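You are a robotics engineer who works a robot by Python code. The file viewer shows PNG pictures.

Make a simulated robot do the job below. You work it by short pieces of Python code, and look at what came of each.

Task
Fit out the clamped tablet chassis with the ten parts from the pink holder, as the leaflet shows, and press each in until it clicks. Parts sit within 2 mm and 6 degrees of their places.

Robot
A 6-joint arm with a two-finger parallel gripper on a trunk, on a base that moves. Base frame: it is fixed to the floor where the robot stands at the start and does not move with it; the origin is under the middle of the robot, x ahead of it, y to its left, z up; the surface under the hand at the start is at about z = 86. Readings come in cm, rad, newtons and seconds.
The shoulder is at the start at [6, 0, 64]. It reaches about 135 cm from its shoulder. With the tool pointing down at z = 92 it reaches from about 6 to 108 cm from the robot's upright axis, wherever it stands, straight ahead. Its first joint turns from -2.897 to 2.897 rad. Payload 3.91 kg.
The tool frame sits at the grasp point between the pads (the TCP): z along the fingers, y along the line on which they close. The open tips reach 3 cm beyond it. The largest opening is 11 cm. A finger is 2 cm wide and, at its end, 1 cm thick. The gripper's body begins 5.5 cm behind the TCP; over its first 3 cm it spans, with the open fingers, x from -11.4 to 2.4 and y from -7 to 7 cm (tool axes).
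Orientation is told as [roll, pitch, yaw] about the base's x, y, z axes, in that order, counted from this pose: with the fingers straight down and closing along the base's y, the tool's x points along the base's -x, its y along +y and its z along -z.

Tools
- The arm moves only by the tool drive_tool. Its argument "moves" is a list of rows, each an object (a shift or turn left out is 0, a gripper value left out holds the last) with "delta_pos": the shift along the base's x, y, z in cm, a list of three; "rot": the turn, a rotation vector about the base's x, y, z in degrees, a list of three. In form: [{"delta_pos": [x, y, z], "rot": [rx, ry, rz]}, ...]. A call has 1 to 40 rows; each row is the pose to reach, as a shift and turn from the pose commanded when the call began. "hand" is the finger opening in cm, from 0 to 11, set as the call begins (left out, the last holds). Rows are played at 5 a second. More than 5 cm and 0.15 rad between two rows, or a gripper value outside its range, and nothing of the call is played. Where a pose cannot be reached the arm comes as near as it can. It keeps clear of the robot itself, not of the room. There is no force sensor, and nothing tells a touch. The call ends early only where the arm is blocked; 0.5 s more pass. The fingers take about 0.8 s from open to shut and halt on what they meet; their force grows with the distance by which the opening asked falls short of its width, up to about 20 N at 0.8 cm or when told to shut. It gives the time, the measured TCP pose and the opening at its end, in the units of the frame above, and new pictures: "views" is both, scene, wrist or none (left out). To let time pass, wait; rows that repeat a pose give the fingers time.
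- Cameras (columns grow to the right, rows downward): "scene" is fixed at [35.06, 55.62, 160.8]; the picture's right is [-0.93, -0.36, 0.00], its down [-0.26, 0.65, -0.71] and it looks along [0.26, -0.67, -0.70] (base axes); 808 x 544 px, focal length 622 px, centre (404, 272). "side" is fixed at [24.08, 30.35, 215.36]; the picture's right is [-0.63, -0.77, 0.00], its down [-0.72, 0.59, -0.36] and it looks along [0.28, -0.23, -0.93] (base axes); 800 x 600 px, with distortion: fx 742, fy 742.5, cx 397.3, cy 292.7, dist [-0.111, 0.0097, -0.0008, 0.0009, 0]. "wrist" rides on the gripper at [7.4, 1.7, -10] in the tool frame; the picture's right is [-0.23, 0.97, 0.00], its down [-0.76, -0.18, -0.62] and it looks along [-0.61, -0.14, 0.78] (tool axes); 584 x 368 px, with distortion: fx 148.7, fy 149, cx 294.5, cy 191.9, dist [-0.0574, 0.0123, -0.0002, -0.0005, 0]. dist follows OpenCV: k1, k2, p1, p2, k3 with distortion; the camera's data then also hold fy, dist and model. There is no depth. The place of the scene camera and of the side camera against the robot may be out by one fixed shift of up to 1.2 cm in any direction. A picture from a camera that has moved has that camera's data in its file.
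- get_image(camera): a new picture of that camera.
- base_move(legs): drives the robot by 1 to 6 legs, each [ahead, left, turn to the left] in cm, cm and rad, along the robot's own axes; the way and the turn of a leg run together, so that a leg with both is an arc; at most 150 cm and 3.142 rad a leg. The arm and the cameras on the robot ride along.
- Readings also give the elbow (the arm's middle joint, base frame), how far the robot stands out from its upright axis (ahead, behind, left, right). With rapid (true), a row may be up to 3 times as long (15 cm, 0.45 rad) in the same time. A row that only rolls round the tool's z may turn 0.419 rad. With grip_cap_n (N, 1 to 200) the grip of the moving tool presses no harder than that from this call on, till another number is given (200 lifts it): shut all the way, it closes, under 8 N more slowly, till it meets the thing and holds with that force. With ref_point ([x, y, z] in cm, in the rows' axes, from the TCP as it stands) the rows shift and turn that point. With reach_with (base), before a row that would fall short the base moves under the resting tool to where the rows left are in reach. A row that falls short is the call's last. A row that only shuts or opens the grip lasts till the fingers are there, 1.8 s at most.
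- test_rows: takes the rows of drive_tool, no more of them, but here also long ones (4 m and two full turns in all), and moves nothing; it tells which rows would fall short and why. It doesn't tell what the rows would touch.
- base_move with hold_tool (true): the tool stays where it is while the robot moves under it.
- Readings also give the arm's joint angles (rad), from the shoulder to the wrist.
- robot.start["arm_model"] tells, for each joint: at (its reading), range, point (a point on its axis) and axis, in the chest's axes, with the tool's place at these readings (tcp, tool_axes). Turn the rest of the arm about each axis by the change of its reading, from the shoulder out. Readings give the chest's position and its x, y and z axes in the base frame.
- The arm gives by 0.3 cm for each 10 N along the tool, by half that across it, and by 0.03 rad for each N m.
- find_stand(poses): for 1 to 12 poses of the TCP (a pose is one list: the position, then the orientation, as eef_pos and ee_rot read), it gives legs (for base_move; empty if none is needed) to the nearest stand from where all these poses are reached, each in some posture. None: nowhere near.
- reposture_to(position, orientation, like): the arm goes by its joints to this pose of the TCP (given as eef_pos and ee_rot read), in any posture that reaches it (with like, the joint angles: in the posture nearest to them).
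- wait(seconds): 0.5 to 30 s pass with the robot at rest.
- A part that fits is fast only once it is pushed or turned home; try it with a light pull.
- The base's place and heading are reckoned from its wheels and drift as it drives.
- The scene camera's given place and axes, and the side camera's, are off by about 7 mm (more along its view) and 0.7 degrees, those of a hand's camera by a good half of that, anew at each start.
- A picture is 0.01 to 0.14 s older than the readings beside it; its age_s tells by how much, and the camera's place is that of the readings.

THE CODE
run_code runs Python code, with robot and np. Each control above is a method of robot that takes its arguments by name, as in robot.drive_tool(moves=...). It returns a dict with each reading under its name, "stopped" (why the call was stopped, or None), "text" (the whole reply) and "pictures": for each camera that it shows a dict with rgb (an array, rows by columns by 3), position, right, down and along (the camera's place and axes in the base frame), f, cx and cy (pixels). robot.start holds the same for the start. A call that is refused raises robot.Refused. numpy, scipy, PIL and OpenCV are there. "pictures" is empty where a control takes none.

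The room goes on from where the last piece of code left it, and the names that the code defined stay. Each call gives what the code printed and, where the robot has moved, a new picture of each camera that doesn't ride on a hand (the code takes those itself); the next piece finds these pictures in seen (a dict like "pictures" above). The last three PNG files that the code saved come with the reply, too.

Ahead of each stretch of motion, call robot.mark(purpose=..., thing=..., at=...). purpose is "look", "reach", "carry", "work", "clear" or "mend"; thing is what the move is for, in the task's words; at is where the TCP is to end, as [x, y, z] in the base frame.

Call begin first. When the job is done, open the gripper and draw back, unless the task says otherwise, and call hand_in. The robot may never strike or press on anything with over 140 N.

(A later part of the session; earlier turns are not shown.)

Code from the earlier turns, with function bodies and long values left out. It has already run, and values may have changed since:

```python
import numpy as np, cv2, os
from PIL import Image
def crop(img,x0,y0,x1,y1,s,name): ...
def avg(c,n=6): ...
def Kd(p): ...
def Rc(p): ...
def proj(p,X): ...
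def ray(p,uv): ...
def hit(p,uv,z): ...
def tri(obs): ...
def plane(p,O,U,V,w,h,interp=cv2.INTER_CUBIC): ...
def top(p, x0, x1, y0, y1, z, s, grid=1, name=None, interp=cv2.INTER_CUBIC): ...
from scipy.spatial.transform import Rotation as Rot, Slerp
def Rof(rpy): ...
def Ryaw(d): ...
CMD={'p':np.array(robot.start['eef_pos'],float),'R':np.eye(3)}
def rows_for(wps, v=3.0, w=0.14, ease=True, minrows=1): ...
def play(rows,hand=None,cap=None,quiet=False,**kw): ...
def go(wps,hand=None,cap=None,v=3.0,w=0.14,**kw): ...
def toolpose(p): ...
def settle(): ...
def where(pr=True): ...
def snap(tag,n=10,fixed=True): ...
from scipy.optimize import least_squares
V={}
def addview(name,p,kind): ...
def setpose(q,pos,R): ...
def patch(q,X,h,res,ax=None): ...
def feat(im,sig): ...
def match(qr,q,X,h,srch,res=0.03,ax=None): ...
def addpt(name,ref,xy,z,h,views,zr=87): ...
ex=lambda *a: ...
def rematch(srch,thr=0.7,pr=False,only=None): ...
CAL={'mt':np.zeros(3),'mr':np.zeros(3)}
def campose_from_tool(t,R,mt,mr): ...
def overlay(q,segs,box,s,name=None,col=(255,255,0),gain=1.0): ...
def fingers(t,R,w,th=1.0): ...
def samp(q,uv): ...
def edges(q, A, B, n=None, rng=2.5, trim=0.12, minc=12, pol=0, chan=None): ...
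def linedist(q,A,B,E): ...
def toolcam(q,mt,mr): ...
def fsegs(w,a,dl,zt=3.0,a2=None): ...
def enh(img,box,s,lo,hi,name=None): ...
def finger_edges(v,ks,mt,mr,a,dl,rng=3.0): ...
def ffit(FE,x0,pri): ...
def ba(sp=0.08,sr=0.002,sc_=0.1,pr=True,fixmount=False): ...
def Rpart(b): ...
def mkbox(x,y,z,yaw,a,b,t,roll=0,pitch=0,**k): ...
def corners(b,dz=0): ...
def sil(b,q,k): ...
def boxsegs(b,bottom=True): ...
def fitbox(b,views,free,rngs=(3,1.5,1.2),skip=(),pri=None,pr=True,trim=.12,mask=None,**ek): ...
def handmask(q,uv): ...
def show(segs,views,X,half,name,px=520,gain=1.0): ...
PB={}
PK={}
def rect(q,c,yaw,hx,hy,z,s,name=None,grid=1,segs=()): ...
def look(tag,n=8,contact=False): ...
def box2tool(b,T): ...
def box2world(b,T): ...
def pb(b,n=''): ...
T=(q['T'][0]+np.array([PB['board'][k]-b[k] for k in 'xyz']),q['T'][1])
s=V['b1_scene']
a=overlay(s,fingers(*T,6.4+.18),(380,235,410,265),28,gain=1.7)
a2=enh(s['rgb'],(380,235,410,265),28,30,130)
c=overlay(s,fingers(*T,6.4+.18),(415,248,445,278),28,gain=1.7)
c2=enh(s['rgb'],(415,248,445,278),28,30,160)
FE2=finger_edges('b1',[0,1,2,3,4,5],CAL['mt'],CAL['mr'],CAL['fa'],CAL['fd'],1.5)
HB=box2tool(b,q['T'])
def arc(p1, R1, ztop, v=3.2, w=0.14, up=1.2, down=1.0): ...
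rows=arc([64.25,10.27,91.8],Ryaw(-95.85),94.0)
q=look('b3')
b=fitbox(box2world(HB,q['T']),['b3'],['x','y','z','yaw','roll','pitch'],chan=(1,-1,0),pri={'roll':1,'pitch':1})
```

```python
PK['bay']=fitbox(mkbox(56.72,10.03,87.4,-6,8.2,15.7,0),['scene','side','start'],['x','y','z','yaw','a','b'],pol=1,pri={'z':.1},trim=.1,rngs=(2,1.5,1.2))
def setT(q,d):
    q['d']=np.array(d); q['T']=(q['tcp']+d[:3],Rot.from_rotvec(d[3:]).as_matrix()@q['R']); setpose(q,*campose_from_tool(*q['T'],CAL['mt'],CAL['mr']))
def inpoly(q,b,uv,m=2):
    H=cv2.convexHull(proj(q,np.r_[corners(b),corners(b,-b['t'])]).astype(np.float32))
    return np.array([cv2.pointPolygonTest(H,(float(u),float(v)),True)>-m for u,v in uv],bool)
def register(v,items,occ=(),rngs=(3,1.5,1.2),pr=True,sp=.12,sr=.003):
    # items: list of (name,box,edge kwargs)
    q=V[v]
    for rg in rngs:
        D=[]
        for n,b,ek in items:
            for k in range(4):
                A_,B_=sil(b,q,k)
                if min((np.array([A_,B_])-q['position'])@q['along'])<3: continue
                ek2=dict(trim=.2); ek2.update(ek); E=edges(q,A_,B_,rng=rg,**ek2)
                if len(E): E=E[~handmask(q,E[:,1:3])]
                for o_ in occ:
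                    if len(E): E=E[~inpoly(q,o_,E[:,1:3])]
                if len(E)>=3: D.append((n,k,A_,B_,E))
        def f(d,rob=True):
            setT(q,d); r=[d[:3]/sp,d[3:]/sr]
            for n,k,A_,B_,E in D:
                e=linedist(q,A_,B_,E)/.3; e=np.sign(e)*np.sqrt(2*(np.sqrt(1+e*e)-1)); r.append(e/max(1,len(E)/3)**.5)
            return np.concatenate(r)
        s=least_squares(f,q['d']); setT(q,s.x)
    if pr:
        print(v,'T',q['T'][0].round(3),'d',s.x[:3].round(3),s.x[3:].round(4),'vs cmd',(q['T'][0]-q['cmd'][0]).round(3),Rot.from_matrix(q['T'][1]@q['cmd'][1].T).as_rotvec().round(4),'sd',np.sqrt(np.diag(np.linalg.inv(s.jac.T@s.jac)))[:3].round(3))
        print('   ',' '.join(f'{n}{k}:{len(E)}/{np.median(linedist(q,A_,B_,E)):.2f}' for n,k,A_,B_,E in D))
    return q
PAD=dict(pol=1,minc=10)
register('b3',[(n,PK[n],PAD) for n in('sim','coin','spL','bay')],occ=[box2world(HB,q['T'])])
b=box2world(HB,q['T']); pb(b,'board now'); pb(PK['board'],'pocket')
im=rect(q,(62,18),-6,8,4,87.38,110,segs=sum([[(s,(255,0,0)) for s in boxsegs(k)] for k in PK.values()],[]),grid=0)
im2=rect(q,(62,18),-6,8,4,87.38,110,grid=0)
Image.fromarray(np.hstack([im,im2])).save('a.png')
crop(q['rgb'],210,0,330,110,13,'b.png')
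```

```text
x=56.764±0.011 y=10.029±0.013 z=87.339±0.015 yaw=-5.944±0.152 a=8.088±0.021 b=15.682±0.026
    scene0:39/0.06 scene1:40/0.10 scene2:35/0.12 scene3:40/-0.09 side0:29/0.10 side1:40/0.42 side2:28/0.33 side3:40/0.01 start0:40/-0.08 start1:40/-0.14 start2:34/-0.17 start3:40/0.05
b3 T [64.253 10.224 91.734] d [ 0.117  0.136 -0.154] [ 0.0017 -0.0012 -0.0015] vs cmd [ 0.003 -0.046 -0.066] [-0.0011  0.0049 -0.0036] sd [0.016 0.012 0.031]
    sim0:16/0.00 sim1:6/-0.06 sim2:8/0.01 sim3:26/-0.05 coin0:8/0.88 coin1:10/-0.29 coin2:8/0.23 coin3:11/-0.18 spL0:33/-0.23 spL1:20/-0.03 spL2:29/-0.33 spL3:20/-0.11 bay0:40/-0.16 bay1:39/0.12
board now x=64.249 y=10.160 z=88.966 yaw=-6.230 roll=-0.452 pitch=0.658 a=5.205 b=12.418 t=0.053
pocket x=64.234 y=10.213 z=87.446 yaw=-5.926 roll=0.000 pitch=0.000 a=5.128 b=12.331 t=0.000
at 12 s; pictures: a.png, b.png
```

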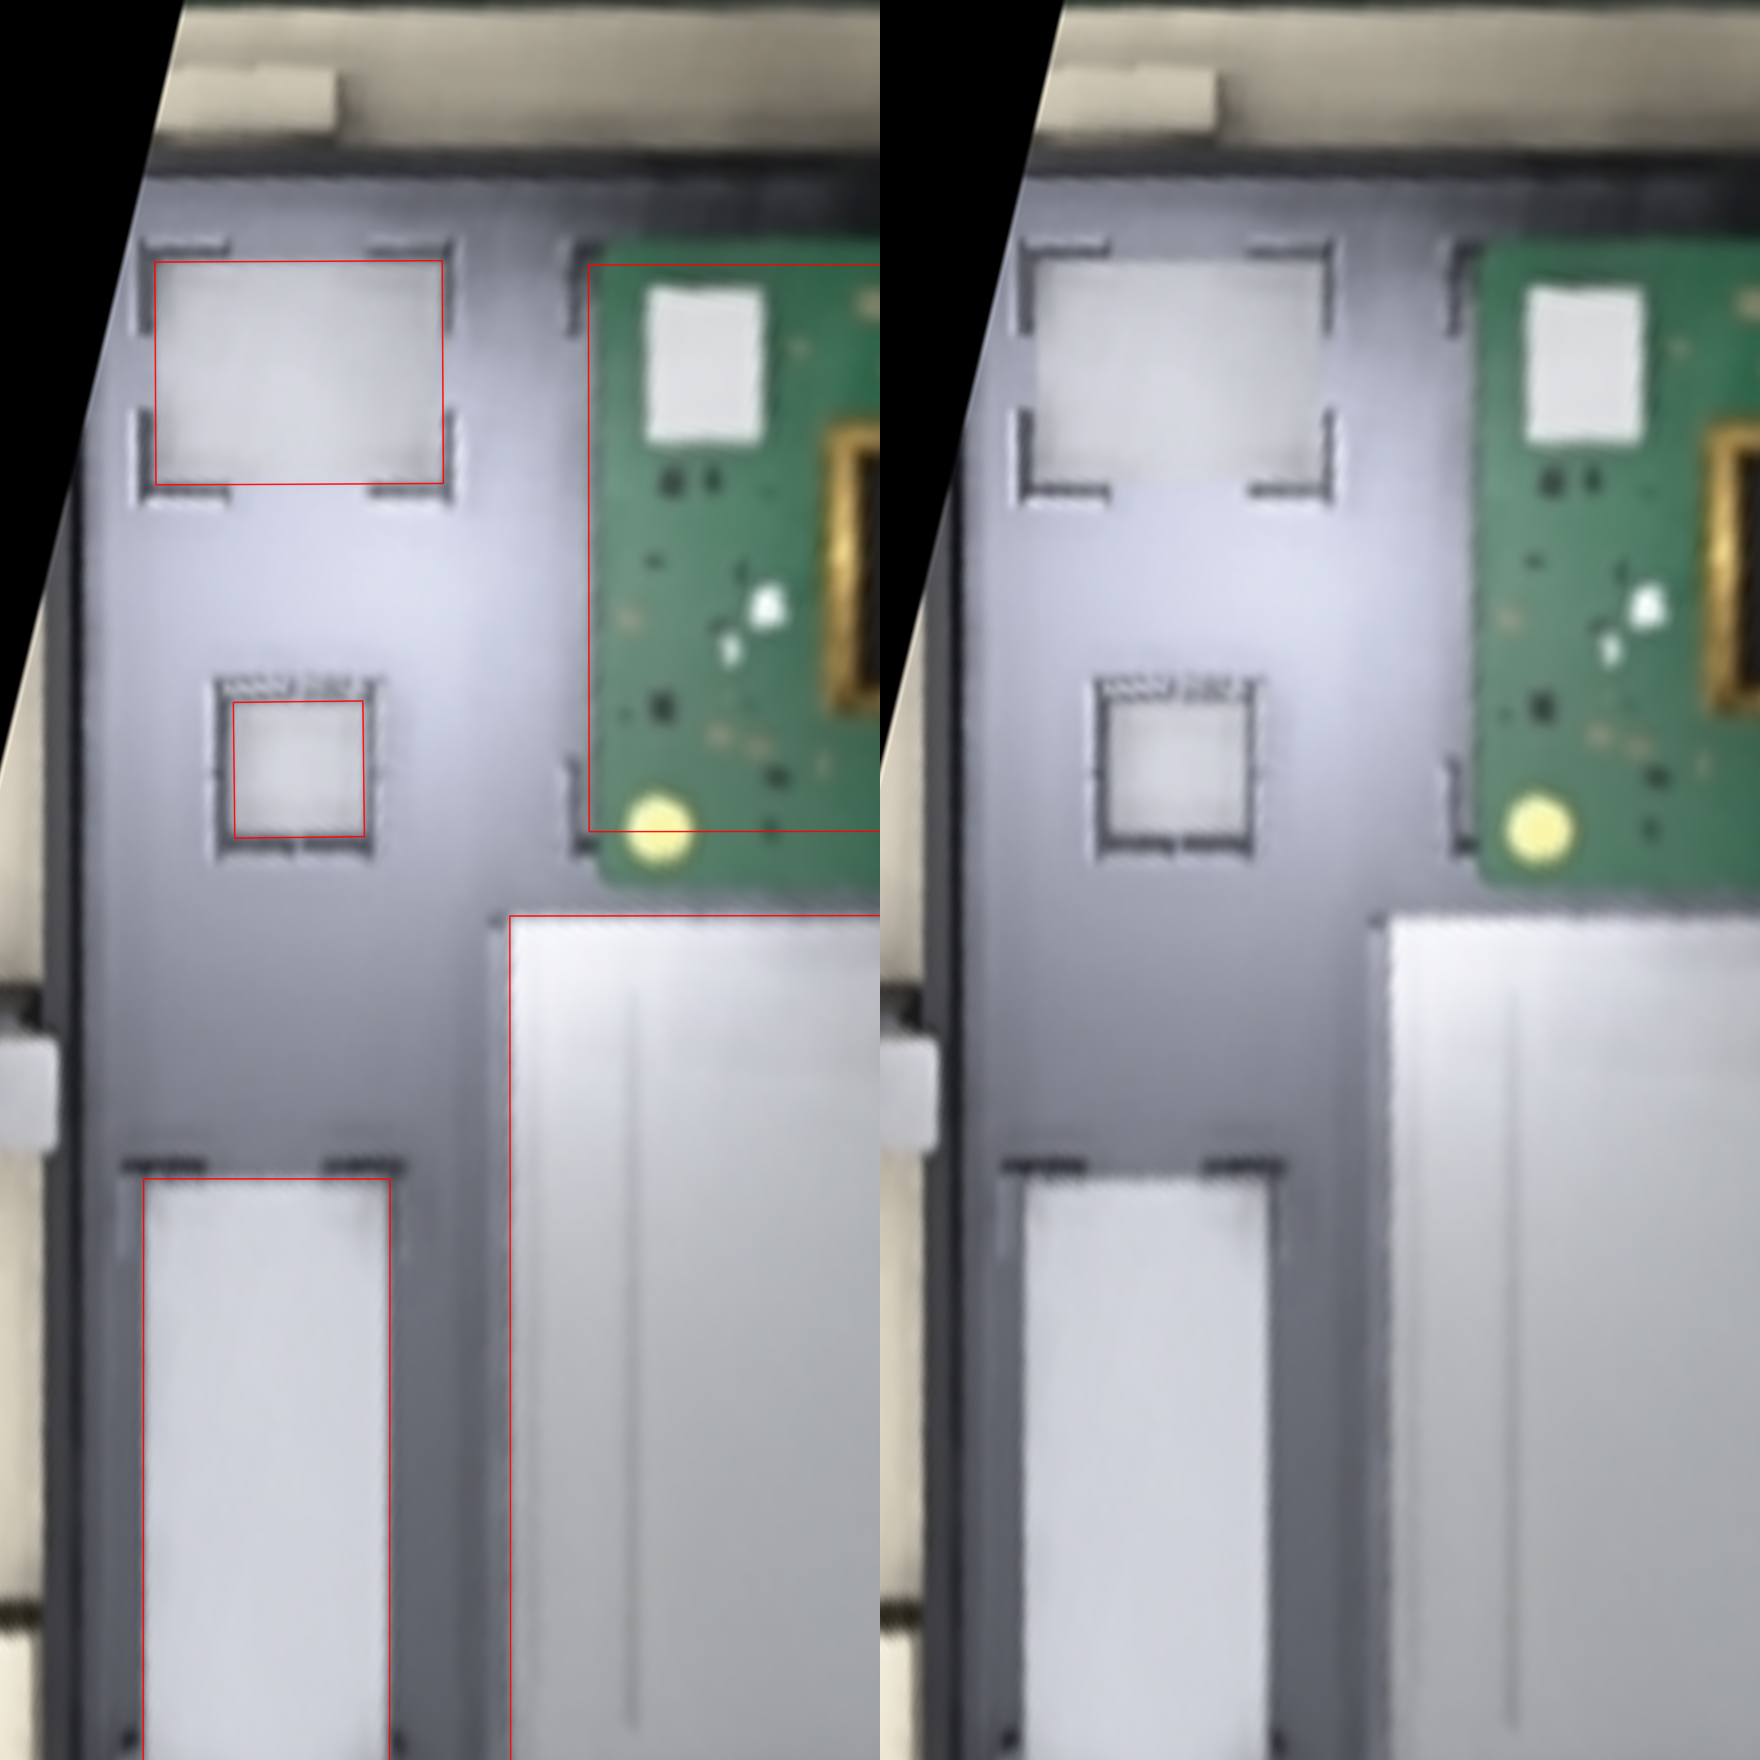

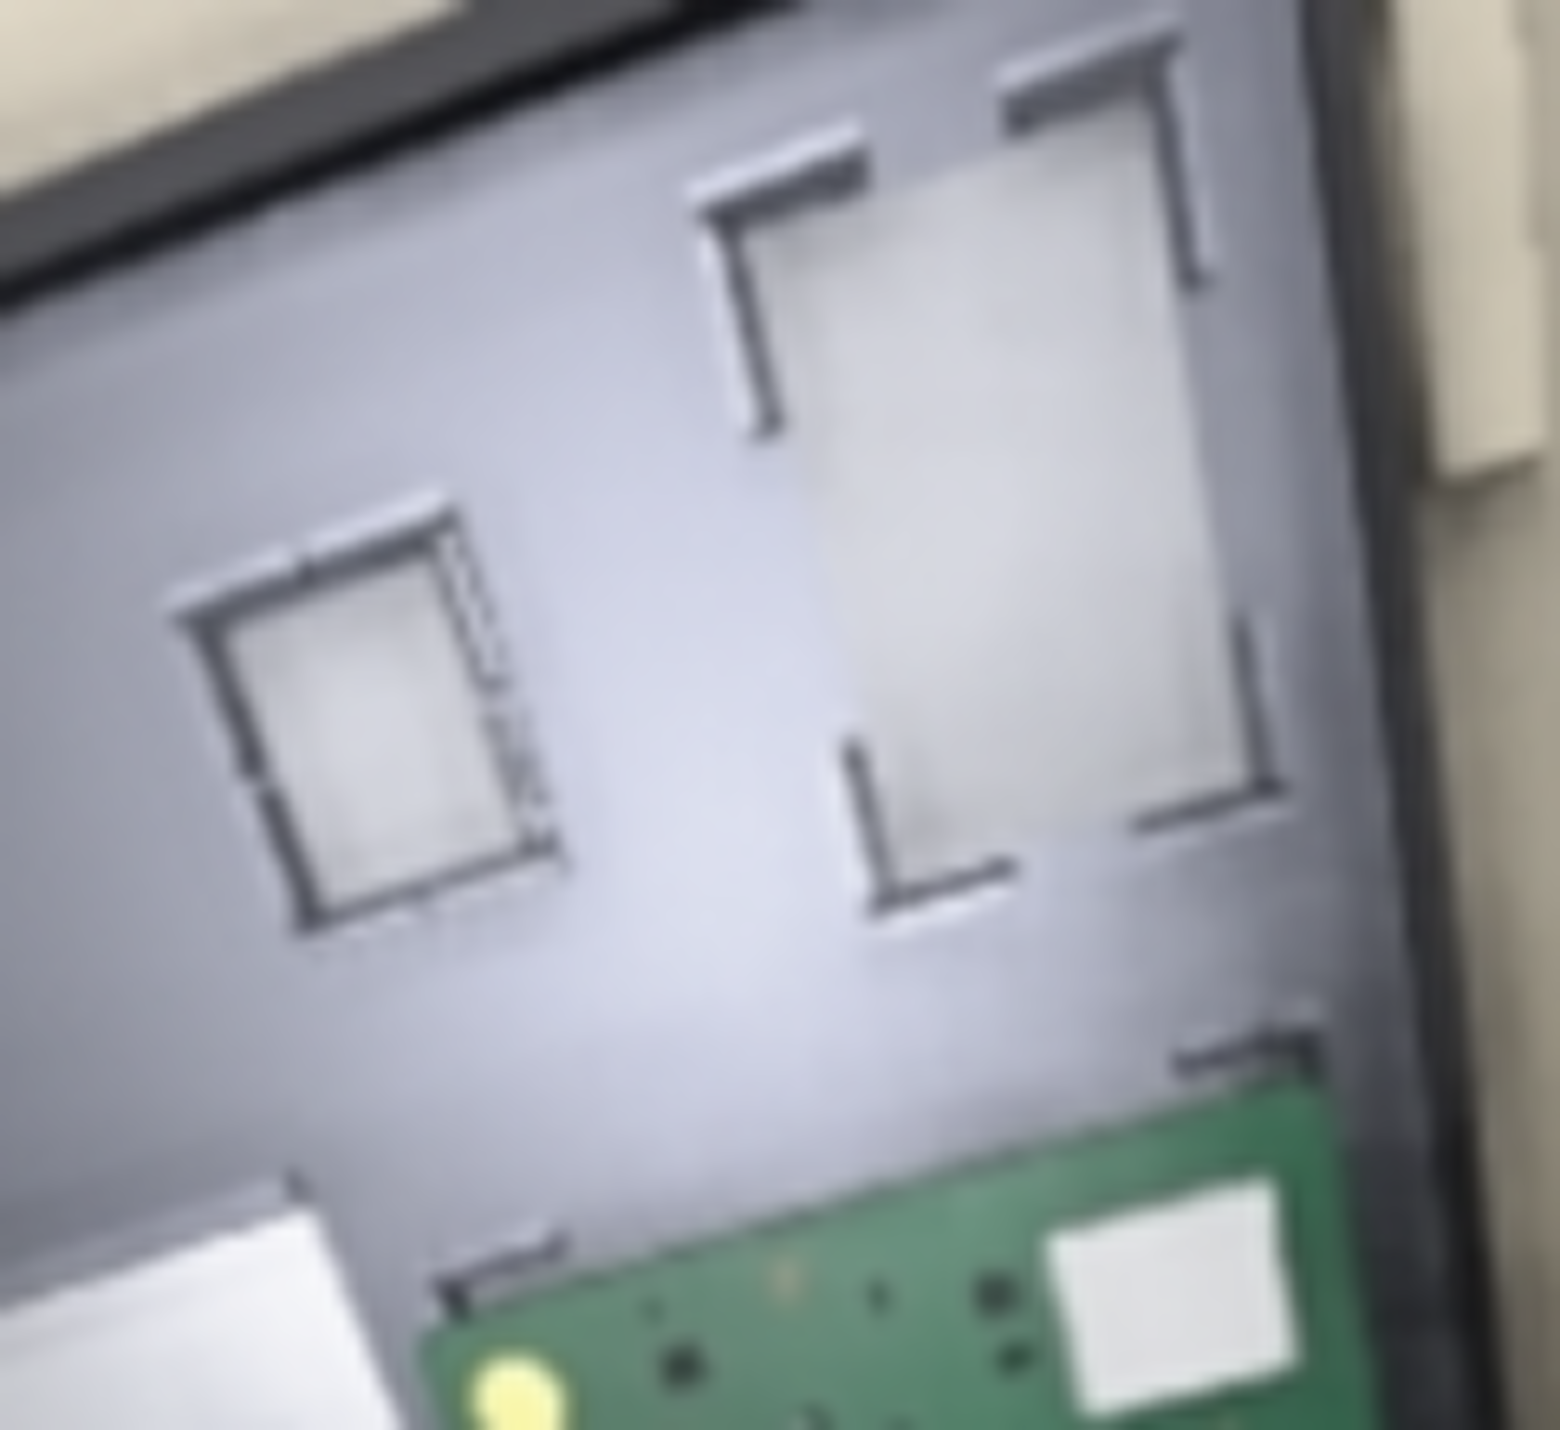

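```python
go([([64.26,10.35,91.0],Ryaw(-95.6)),([64.26,10.35,90.55],Ryaw(-95.6))])
q=look('b4')
register('b4',[(n,PK[n],PAD) for n in('sim','coin','spL','bay')],occ=[box2world(HB,q['T'])])
b=fitbox(box2world(HB,q['T']),['b4'],['x','y','z','yaw','roll','pitch'],pri={'roll':.5,'pitch':.5,'z':.03},chan=(-1,1.5,-.5),minc=6)
pb(box2tool(b,q['T']),'in hand'); pb(b,'board'); pb(box2world(HB,q['T']),'board by hand')
im=rect(q,(64.25,10.24),-6,4.5,8.5,87.45,100,grid=0)
Image.fromarray(im).save('a.png')
show([],['b4_scene'],[64.3,10,87.3],8,'b.png',px=1000)
```

```text
t 12.7 pos [64.05, 10.37, 90.98] err [-0.21  0.02  0.43] rerr [-0.003 -0.01   0.001] w 5.15 stop None
settled [64.116 10.276 90.756] err [-0.144 -0.074  0.206] rerr [-0.0017 -0.0079 -0.001 ]
b4 T [64.195 10.33  90.753] d [ 0.079  0.054 -0.004] [ 0.0025  0.0013 -0.0024] vs cmd [-0.065 -0.02   0.203] [ 0.0008 -0.0066 -0.0035] sd [0.013 0.01  0.027]
    sim0:17/0.05 sim1:7/0.01 sim2:13/-0.02 sim3:28/0.02 coin0:9/0.87 coin1:11/-0.36 coin2:8/0.34 coin3:11/-0.13 spL0:36/-0.28 spL1:22/-0.05 spL2:32/-0.40 spL3:22/-0.10 bay0:40/-0.23 bay1:40/0.05 bay3:22/-0.15
x=64.227±0.010 y=10.269±0.008 z=87.994±0.022 yaw=-6.029±0.154 roll=-0.167±0.242 pitch=0.034±0.448
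    b40:40/-0.00 b41:30/0.08 b42:25/0.02 b43:27/0.03
in hand x=0.062 y=0.020 z=-2.758 yaw=89.770 roll=-0.251 pitch=0.404 a=5.205 b=12.418 t=0.053
board x=64.227 y=10.269 z=87.994 yaw=-6.029 roll=-0.167 pitch=0.034 a=5.205 b=12.418 t=0.053
board by hand x=64.223 y=10.271 z=87.984 yaw=-5.972 roll=-0.278 pitch=0.014 a=5.205 b=12.418 t=0.053
at 13 s; pictures: scene, side, a.png, b.png
```

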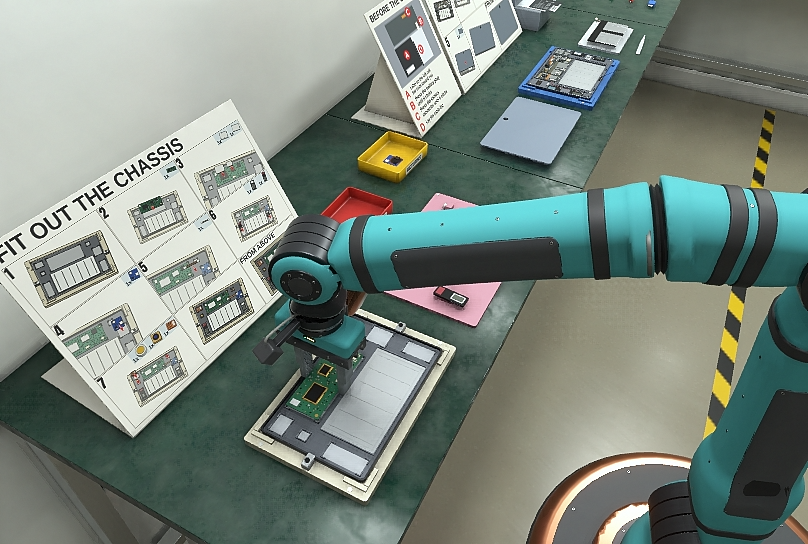

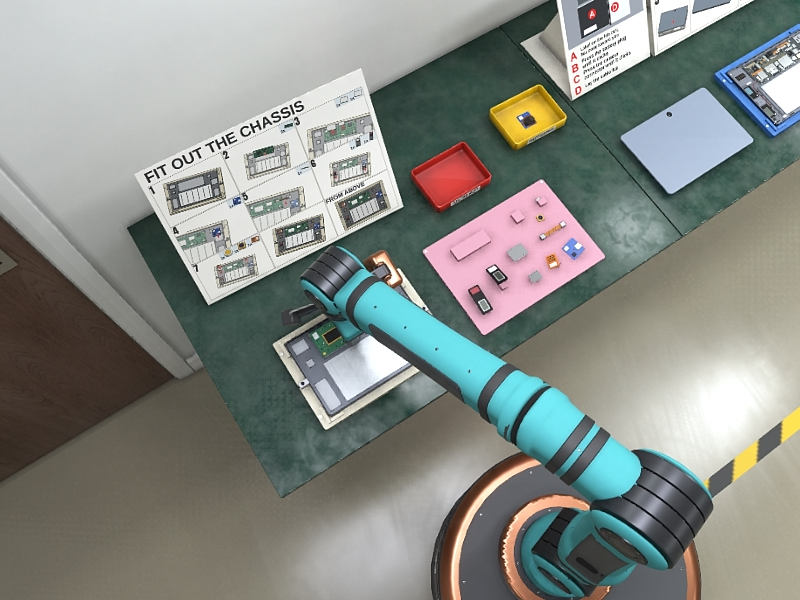

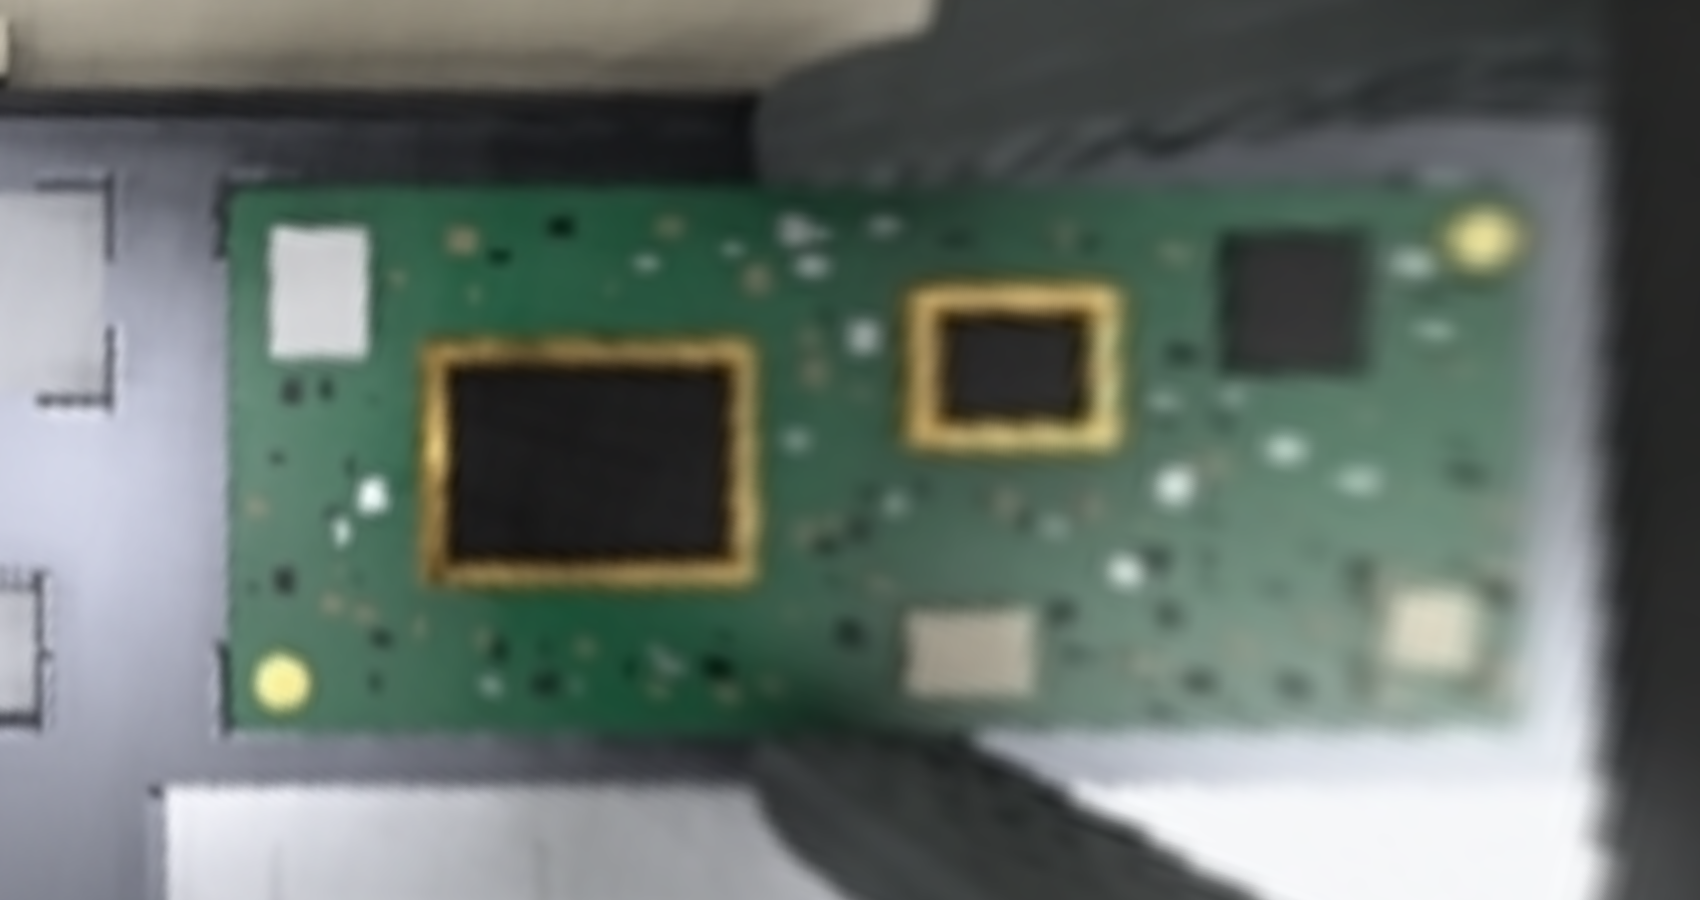

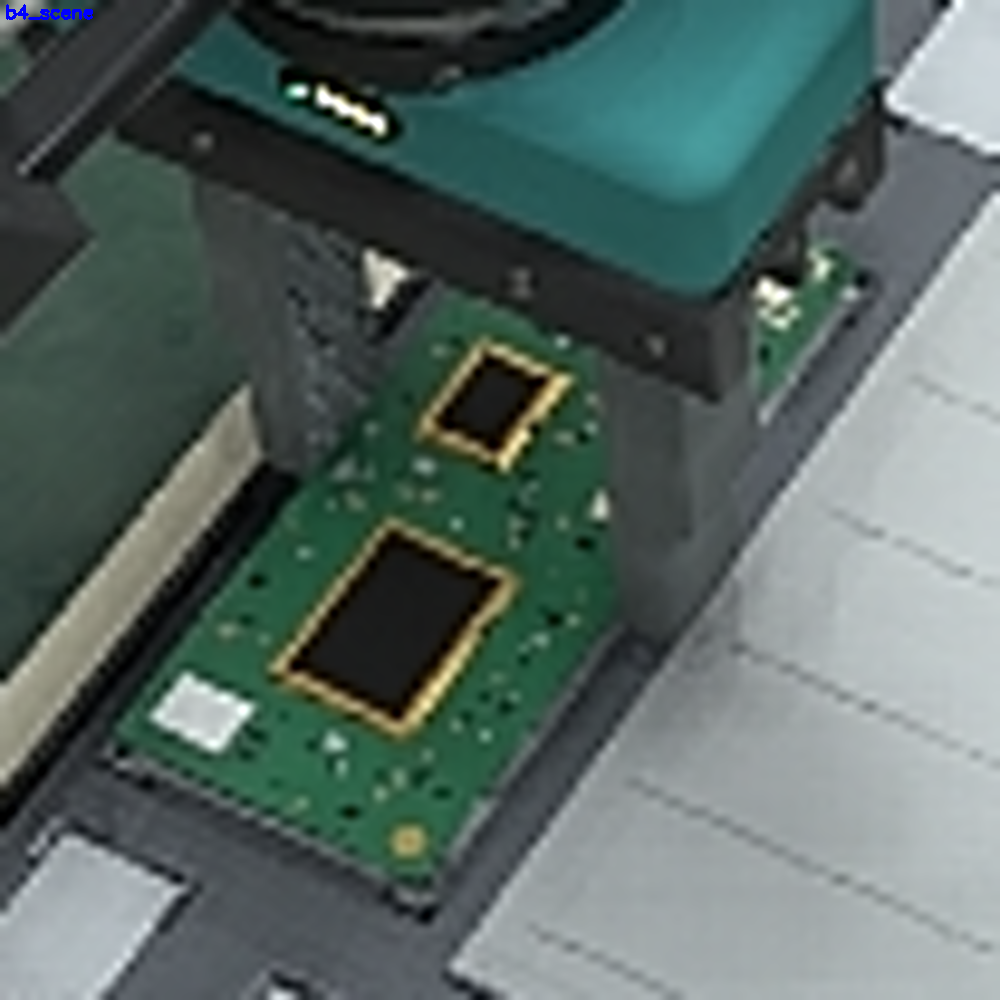

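```python
go([([64.28,10.34,90.3],Ryaw(-95.6))])
q=look('b5',contact=True)
register('b5',[(n,PK[n],PAD) for n in('sim','coin','spL','bay')],occ=[box2world(HB,q['T'])])
b=fitbox(box2world(HB,q['T']),['b5'],['x','y','z','yaw','roll','pitch'],pri={'roll':.5,'pitch':.5,'z':.03},chan=(-1,1.5,-.5),minc=6)
pb(box2tool(b,q['T']),'in hand'); pb(b,'board')
rect(q,(64.25,10.24),-6,4.5,8.5,87.45,100,grid=0,name='a.png');
```

```text
t 13.0 pos [64.05, 10.37, 90.98] err [-0.23  0.03  0.68] rerr [-0.003 -0.01   0.003] w 5.15 stop None
settled [64.115 10.271 90.745] err [-0.165 -0.069  0.445] rerr [-0.0018 -0.0087  0.0005]
b5 T [64.192 10.32  90.743] d [ 0.076  0.049 -0.003] [ 0.0026  0.0003 -0.0014] vs cmd [-0.088 -0.02   0.443] [ 0.0008 -0.0084 -0.0009] sd [0.013 0.01  0.027]
    sim0:16/-0.01 sim1:8/0.00 sim2:13/-0.01 sim3:28/-0.01 coin0:9/0.91 coin1:11/-0.30 coin2:8/0.29 coin3:11/-0.09 spL0:36/-0.27 spL1:22/-0.03 spL2:32/-0.43 spL3:22/-0.11 bay0:40/-0.19 bay1:40/0.08 bay3:22/-0.13
x=64.230±0.010 y=10.256±0.008 z=87.986±0.022 yaw=-5.828±0.147 roll=-0.118±0.247 pitch=0.014±0.455
    b50:40/-0.00 b51:30/0.07 b52:25/-0.02 b53:27/0.05
in hand x=0.064 y=0.021 z=-2.757 yaw=89.826 roll=-0.214 pitch=0.489 a=5.205 b=12.418 t=0.053
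board x=64.230 y=10.256 z=87.986 yaw=-5.828 roll=-0.118 pitch=0.014 a=5.205 b=12.418 t=0.053
at 13 s; pictures: scene, side, a.png
```

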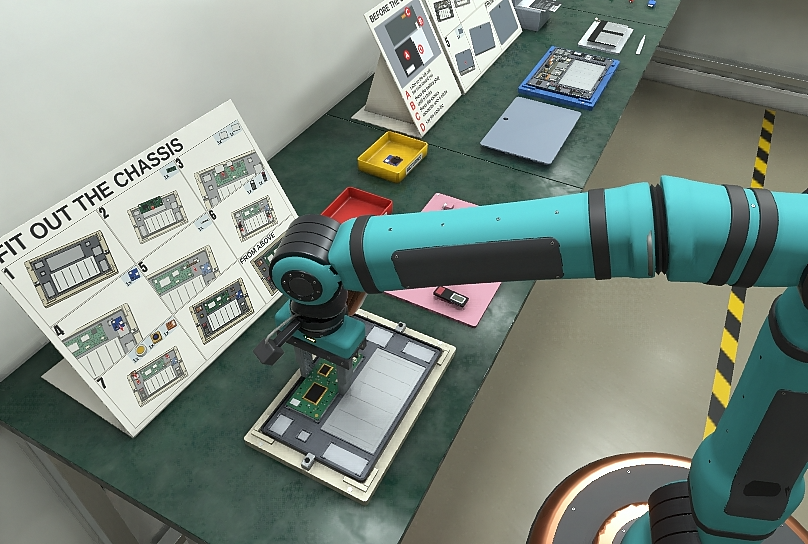

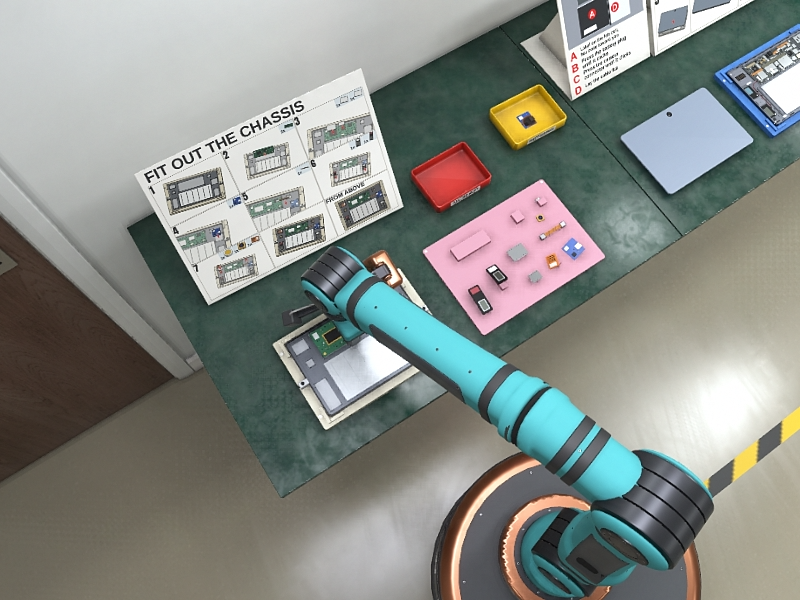

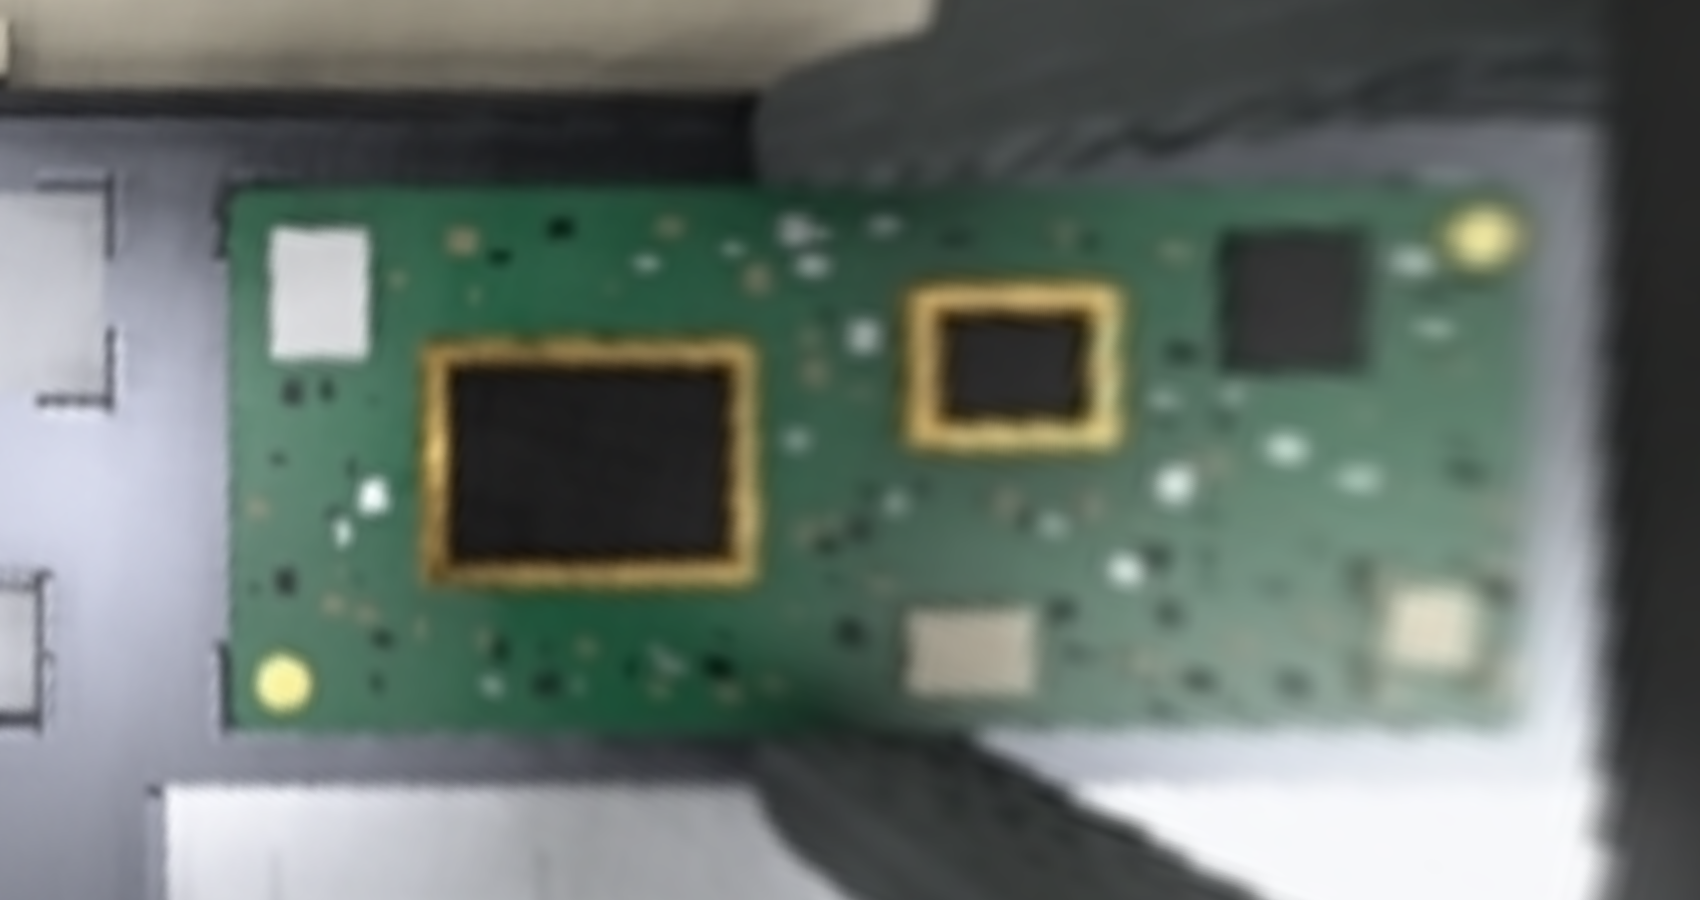

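```python
go([([64.26,10.33,90.78],Ryaw(-95.65))])
q=look('b6',contact=True)
register('b6',[(n,PK[n],PAD) for n in('sim','coin','spL','bay')],occ=[box2world(HB,q['T'])])
b=box2world(HB,q['T']); pb(b,'board')
if abs(b['x']-64.245)<.07 and abs(b['y']-10.245)<.07:
    play([(CMD['p'],CMD['R'])],hand=5.8)
    q=look('b7',contact=True)
    register('b7',[(n,PK[n],PAD) for n in('sim','coin','spL','bay')],occ=[box2world(HB,q['T'])])
    b=fitbox(mkbox(64.24,10.24,87.5,-5.95,5.205,12.418,.05),['b7','b7_scene'],['x','y','z','yaw','roll','pitch'],pri={'roll':2,'pitch':3},chan=(-1,1.5,-.5),minc=6,skip=[('b7_scene',2)])
    rect(q,(64.25,10.24),-6,4.5,8.5,87.5,100,grid=0,name='a.png');
    show(boxsegs(b),['b7','b7_scene'],[64.3,10,87.3],8,'b.png',px=840)
```

```text
t 13.7 pos [64.25, 10.5, 90.97] err [-0.01  0.17  0.19] rerr [-0.004 -0.001  0.003] w 5.15 stop None
settled [64.246 10.296 90.887] err [-0.014 -0.034  0.107] rerr [-0.0038 -0.0016  0.0031]
b6 T [64.301 10.341 90.785] d [ 0.055  0.045 -0.102] [ 0.0029  0.0003 -0.0017] vs cmd [0.041 0.011 0.005] [-0.001  -0.0013  0.0014] sd [0.013 0.01  0.028]
    sim0:16/0.05 sim1:8/-0.00 sim2:11/-0.05 sim3:28/-0.00 coin0:9/0.77 coin1:11/-0.34 coin2:8/0.27 coin3:11/-0.09 spL0:36/-0.31 spL1:22/-0.04 spL2:31/-0.41 spL3:22/-0.08 bay0:40/-0.22 bay1:40/0.09 bay3:23/-0.16
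board x=64.315 y=10.278 z=88.016 yaw=-5.746 roll=-0.408 pitch=0.302 a=5.205 b=12.418 t=0.053
at 14 s; pictures: scene, side
```

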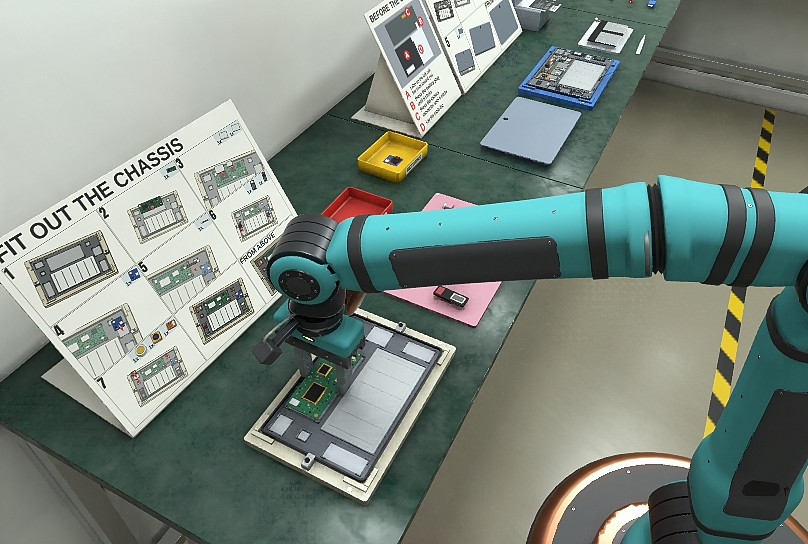

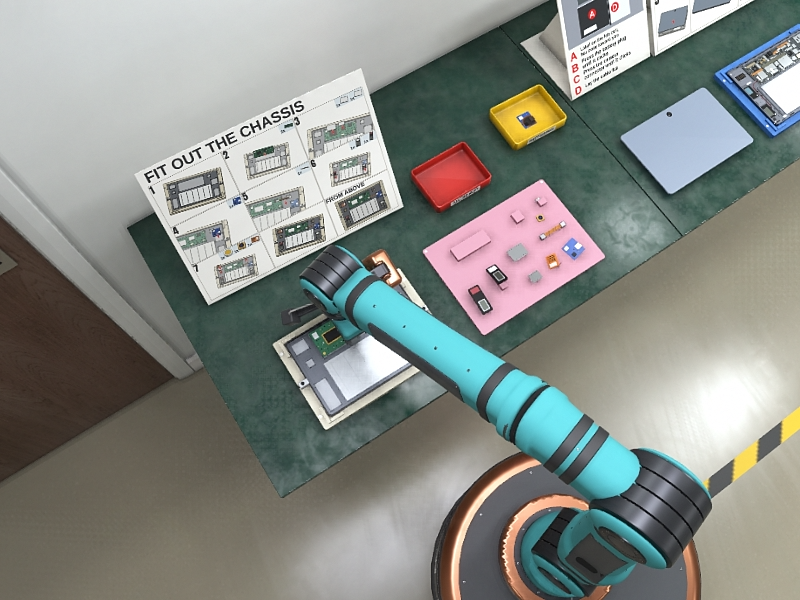

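```python
go([([64.19,10.29,90.74],Ryaw(-95.85))])
q=look('b6b',contact=True)
register('b6b',[(n,PK[n],PAD) for n in('sim','coin','spL','bay')],occ=[box2world(HB,q['T'])])
b=box2world(HB,q['T']); pb(b,'board')
if abs(b['x']-64.245)<.07 and abs(b['y']-10.245)<.07:
    play([(CMD['p'],CMD['R'])],hand=5.8)
    q=look('b7',contact=True)
    register('b7',[(n,PK[n],PAD) for n in('sim','coin','spL','bay')],occ=[box2world(HB,q['T'])])
    b=fitbox(mkbox(64.24,10.24,87.5,-5.95,5.205,12.418,.05),['b7','b7_scene'],['x','y','z','yaw','roll','pitch'],pri={'roll':2,'pitch':3},chan=(-1,1.5,-.5),minc=6,skip=[('b7_scene',2)])
    rect(q,(64.25,10.24),-6,4.5,8.5,87.5,100,grid=0,name='a.png');
    show(boxsegs(b),['b7','b7_scene'],[64.3,10,87.3],8,'b.png',px=840)
```

```text
t 14.3 pos [64.02, 10.46, 90.98] err [-0.17  0.17  0.24] rerr [-0.001 -0.003 -0.   ] w 5.15 stop None
settled [64.103 10.297 90.945] err [-0.087  0.007  0.205] rerr [-0.0037 -0.0021 -0.0014]
b6b T [64.232 10.326 90.788] d [ 0.129  0.029 -0.157] [ 0.0025  0.0001 -0.0015] vs cmd [0.042 0.036 0.048] [-0.0011 -0.0019 -0.0029] sd [0.013 0.01  0.028]
    sim0:17/0.13 sim1:7/0.03 sim2:11/0.03 sim3:28/0.03 coin0:9/0.89 coin1:11/-0.32 coin2:8/0.36 coin3:11/-0.09 spL0:36/-0.28 spL1:22/-0.06 spL2:31/-0.38 spL3:22/-0.14 bay0:40/-0.22 bay1:40/0.12 bay3:22/-0.16
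board x=64.247 y=10.262 z=88.019 yaw=-6.190 roll=-0.413 pitch=0.266 a=5.205 b=12.418 t=0.053
t 14.8 pos [64.02, 10.43, 90.98] err [-0.17  0.14  0.24] rerr [-0.001 -0.003 -0.   ] w 5.76 stop None
settled [64.105 10.269 90.943] err [-0.085 -0.021  0.203] rerr [-0.0037 -0.0029 -0.0022]
b7 T [64.228 10.298 90.782] d [ 0.123  0.029 -0.161] [ 0.0029  0.0001 -0.0018] vs cmd [0.038 0.008 0.042] [-0.0008 -0.0028 -0.0041] sd [0.013 0.01  0.028]
    sim0:16/0.09 sim1:8/-0.01 sim2:12/-0.04 sim3:28/0.00 coin0:9/0.84 coin1:11/-0.33 coin2:8/0.34 coin3:11/-0.13 spL0:36/-0.28 spL1:22/-0.06 spL2:31/-0.37 spL3:22/-0.12 bay0:40/-0.23 bay1:37/0.12 bay3:24/-0.17
x=64.215±0.011 y=10.217±0.008 z=87.602±0.023 yaw=-6.174±0.168 roll=0.637±0.221 pitch=0.369±0.740
    b70:40/-0.01 b71:40/-0.03 b72:23/-0.05 b73:40/-0.11 b7_scene0:22/0.08 b7_scene1:24/-0.19 b7_scene3:34/0.30
at 15 s; pictures: scene, side, a.png, b.png
```

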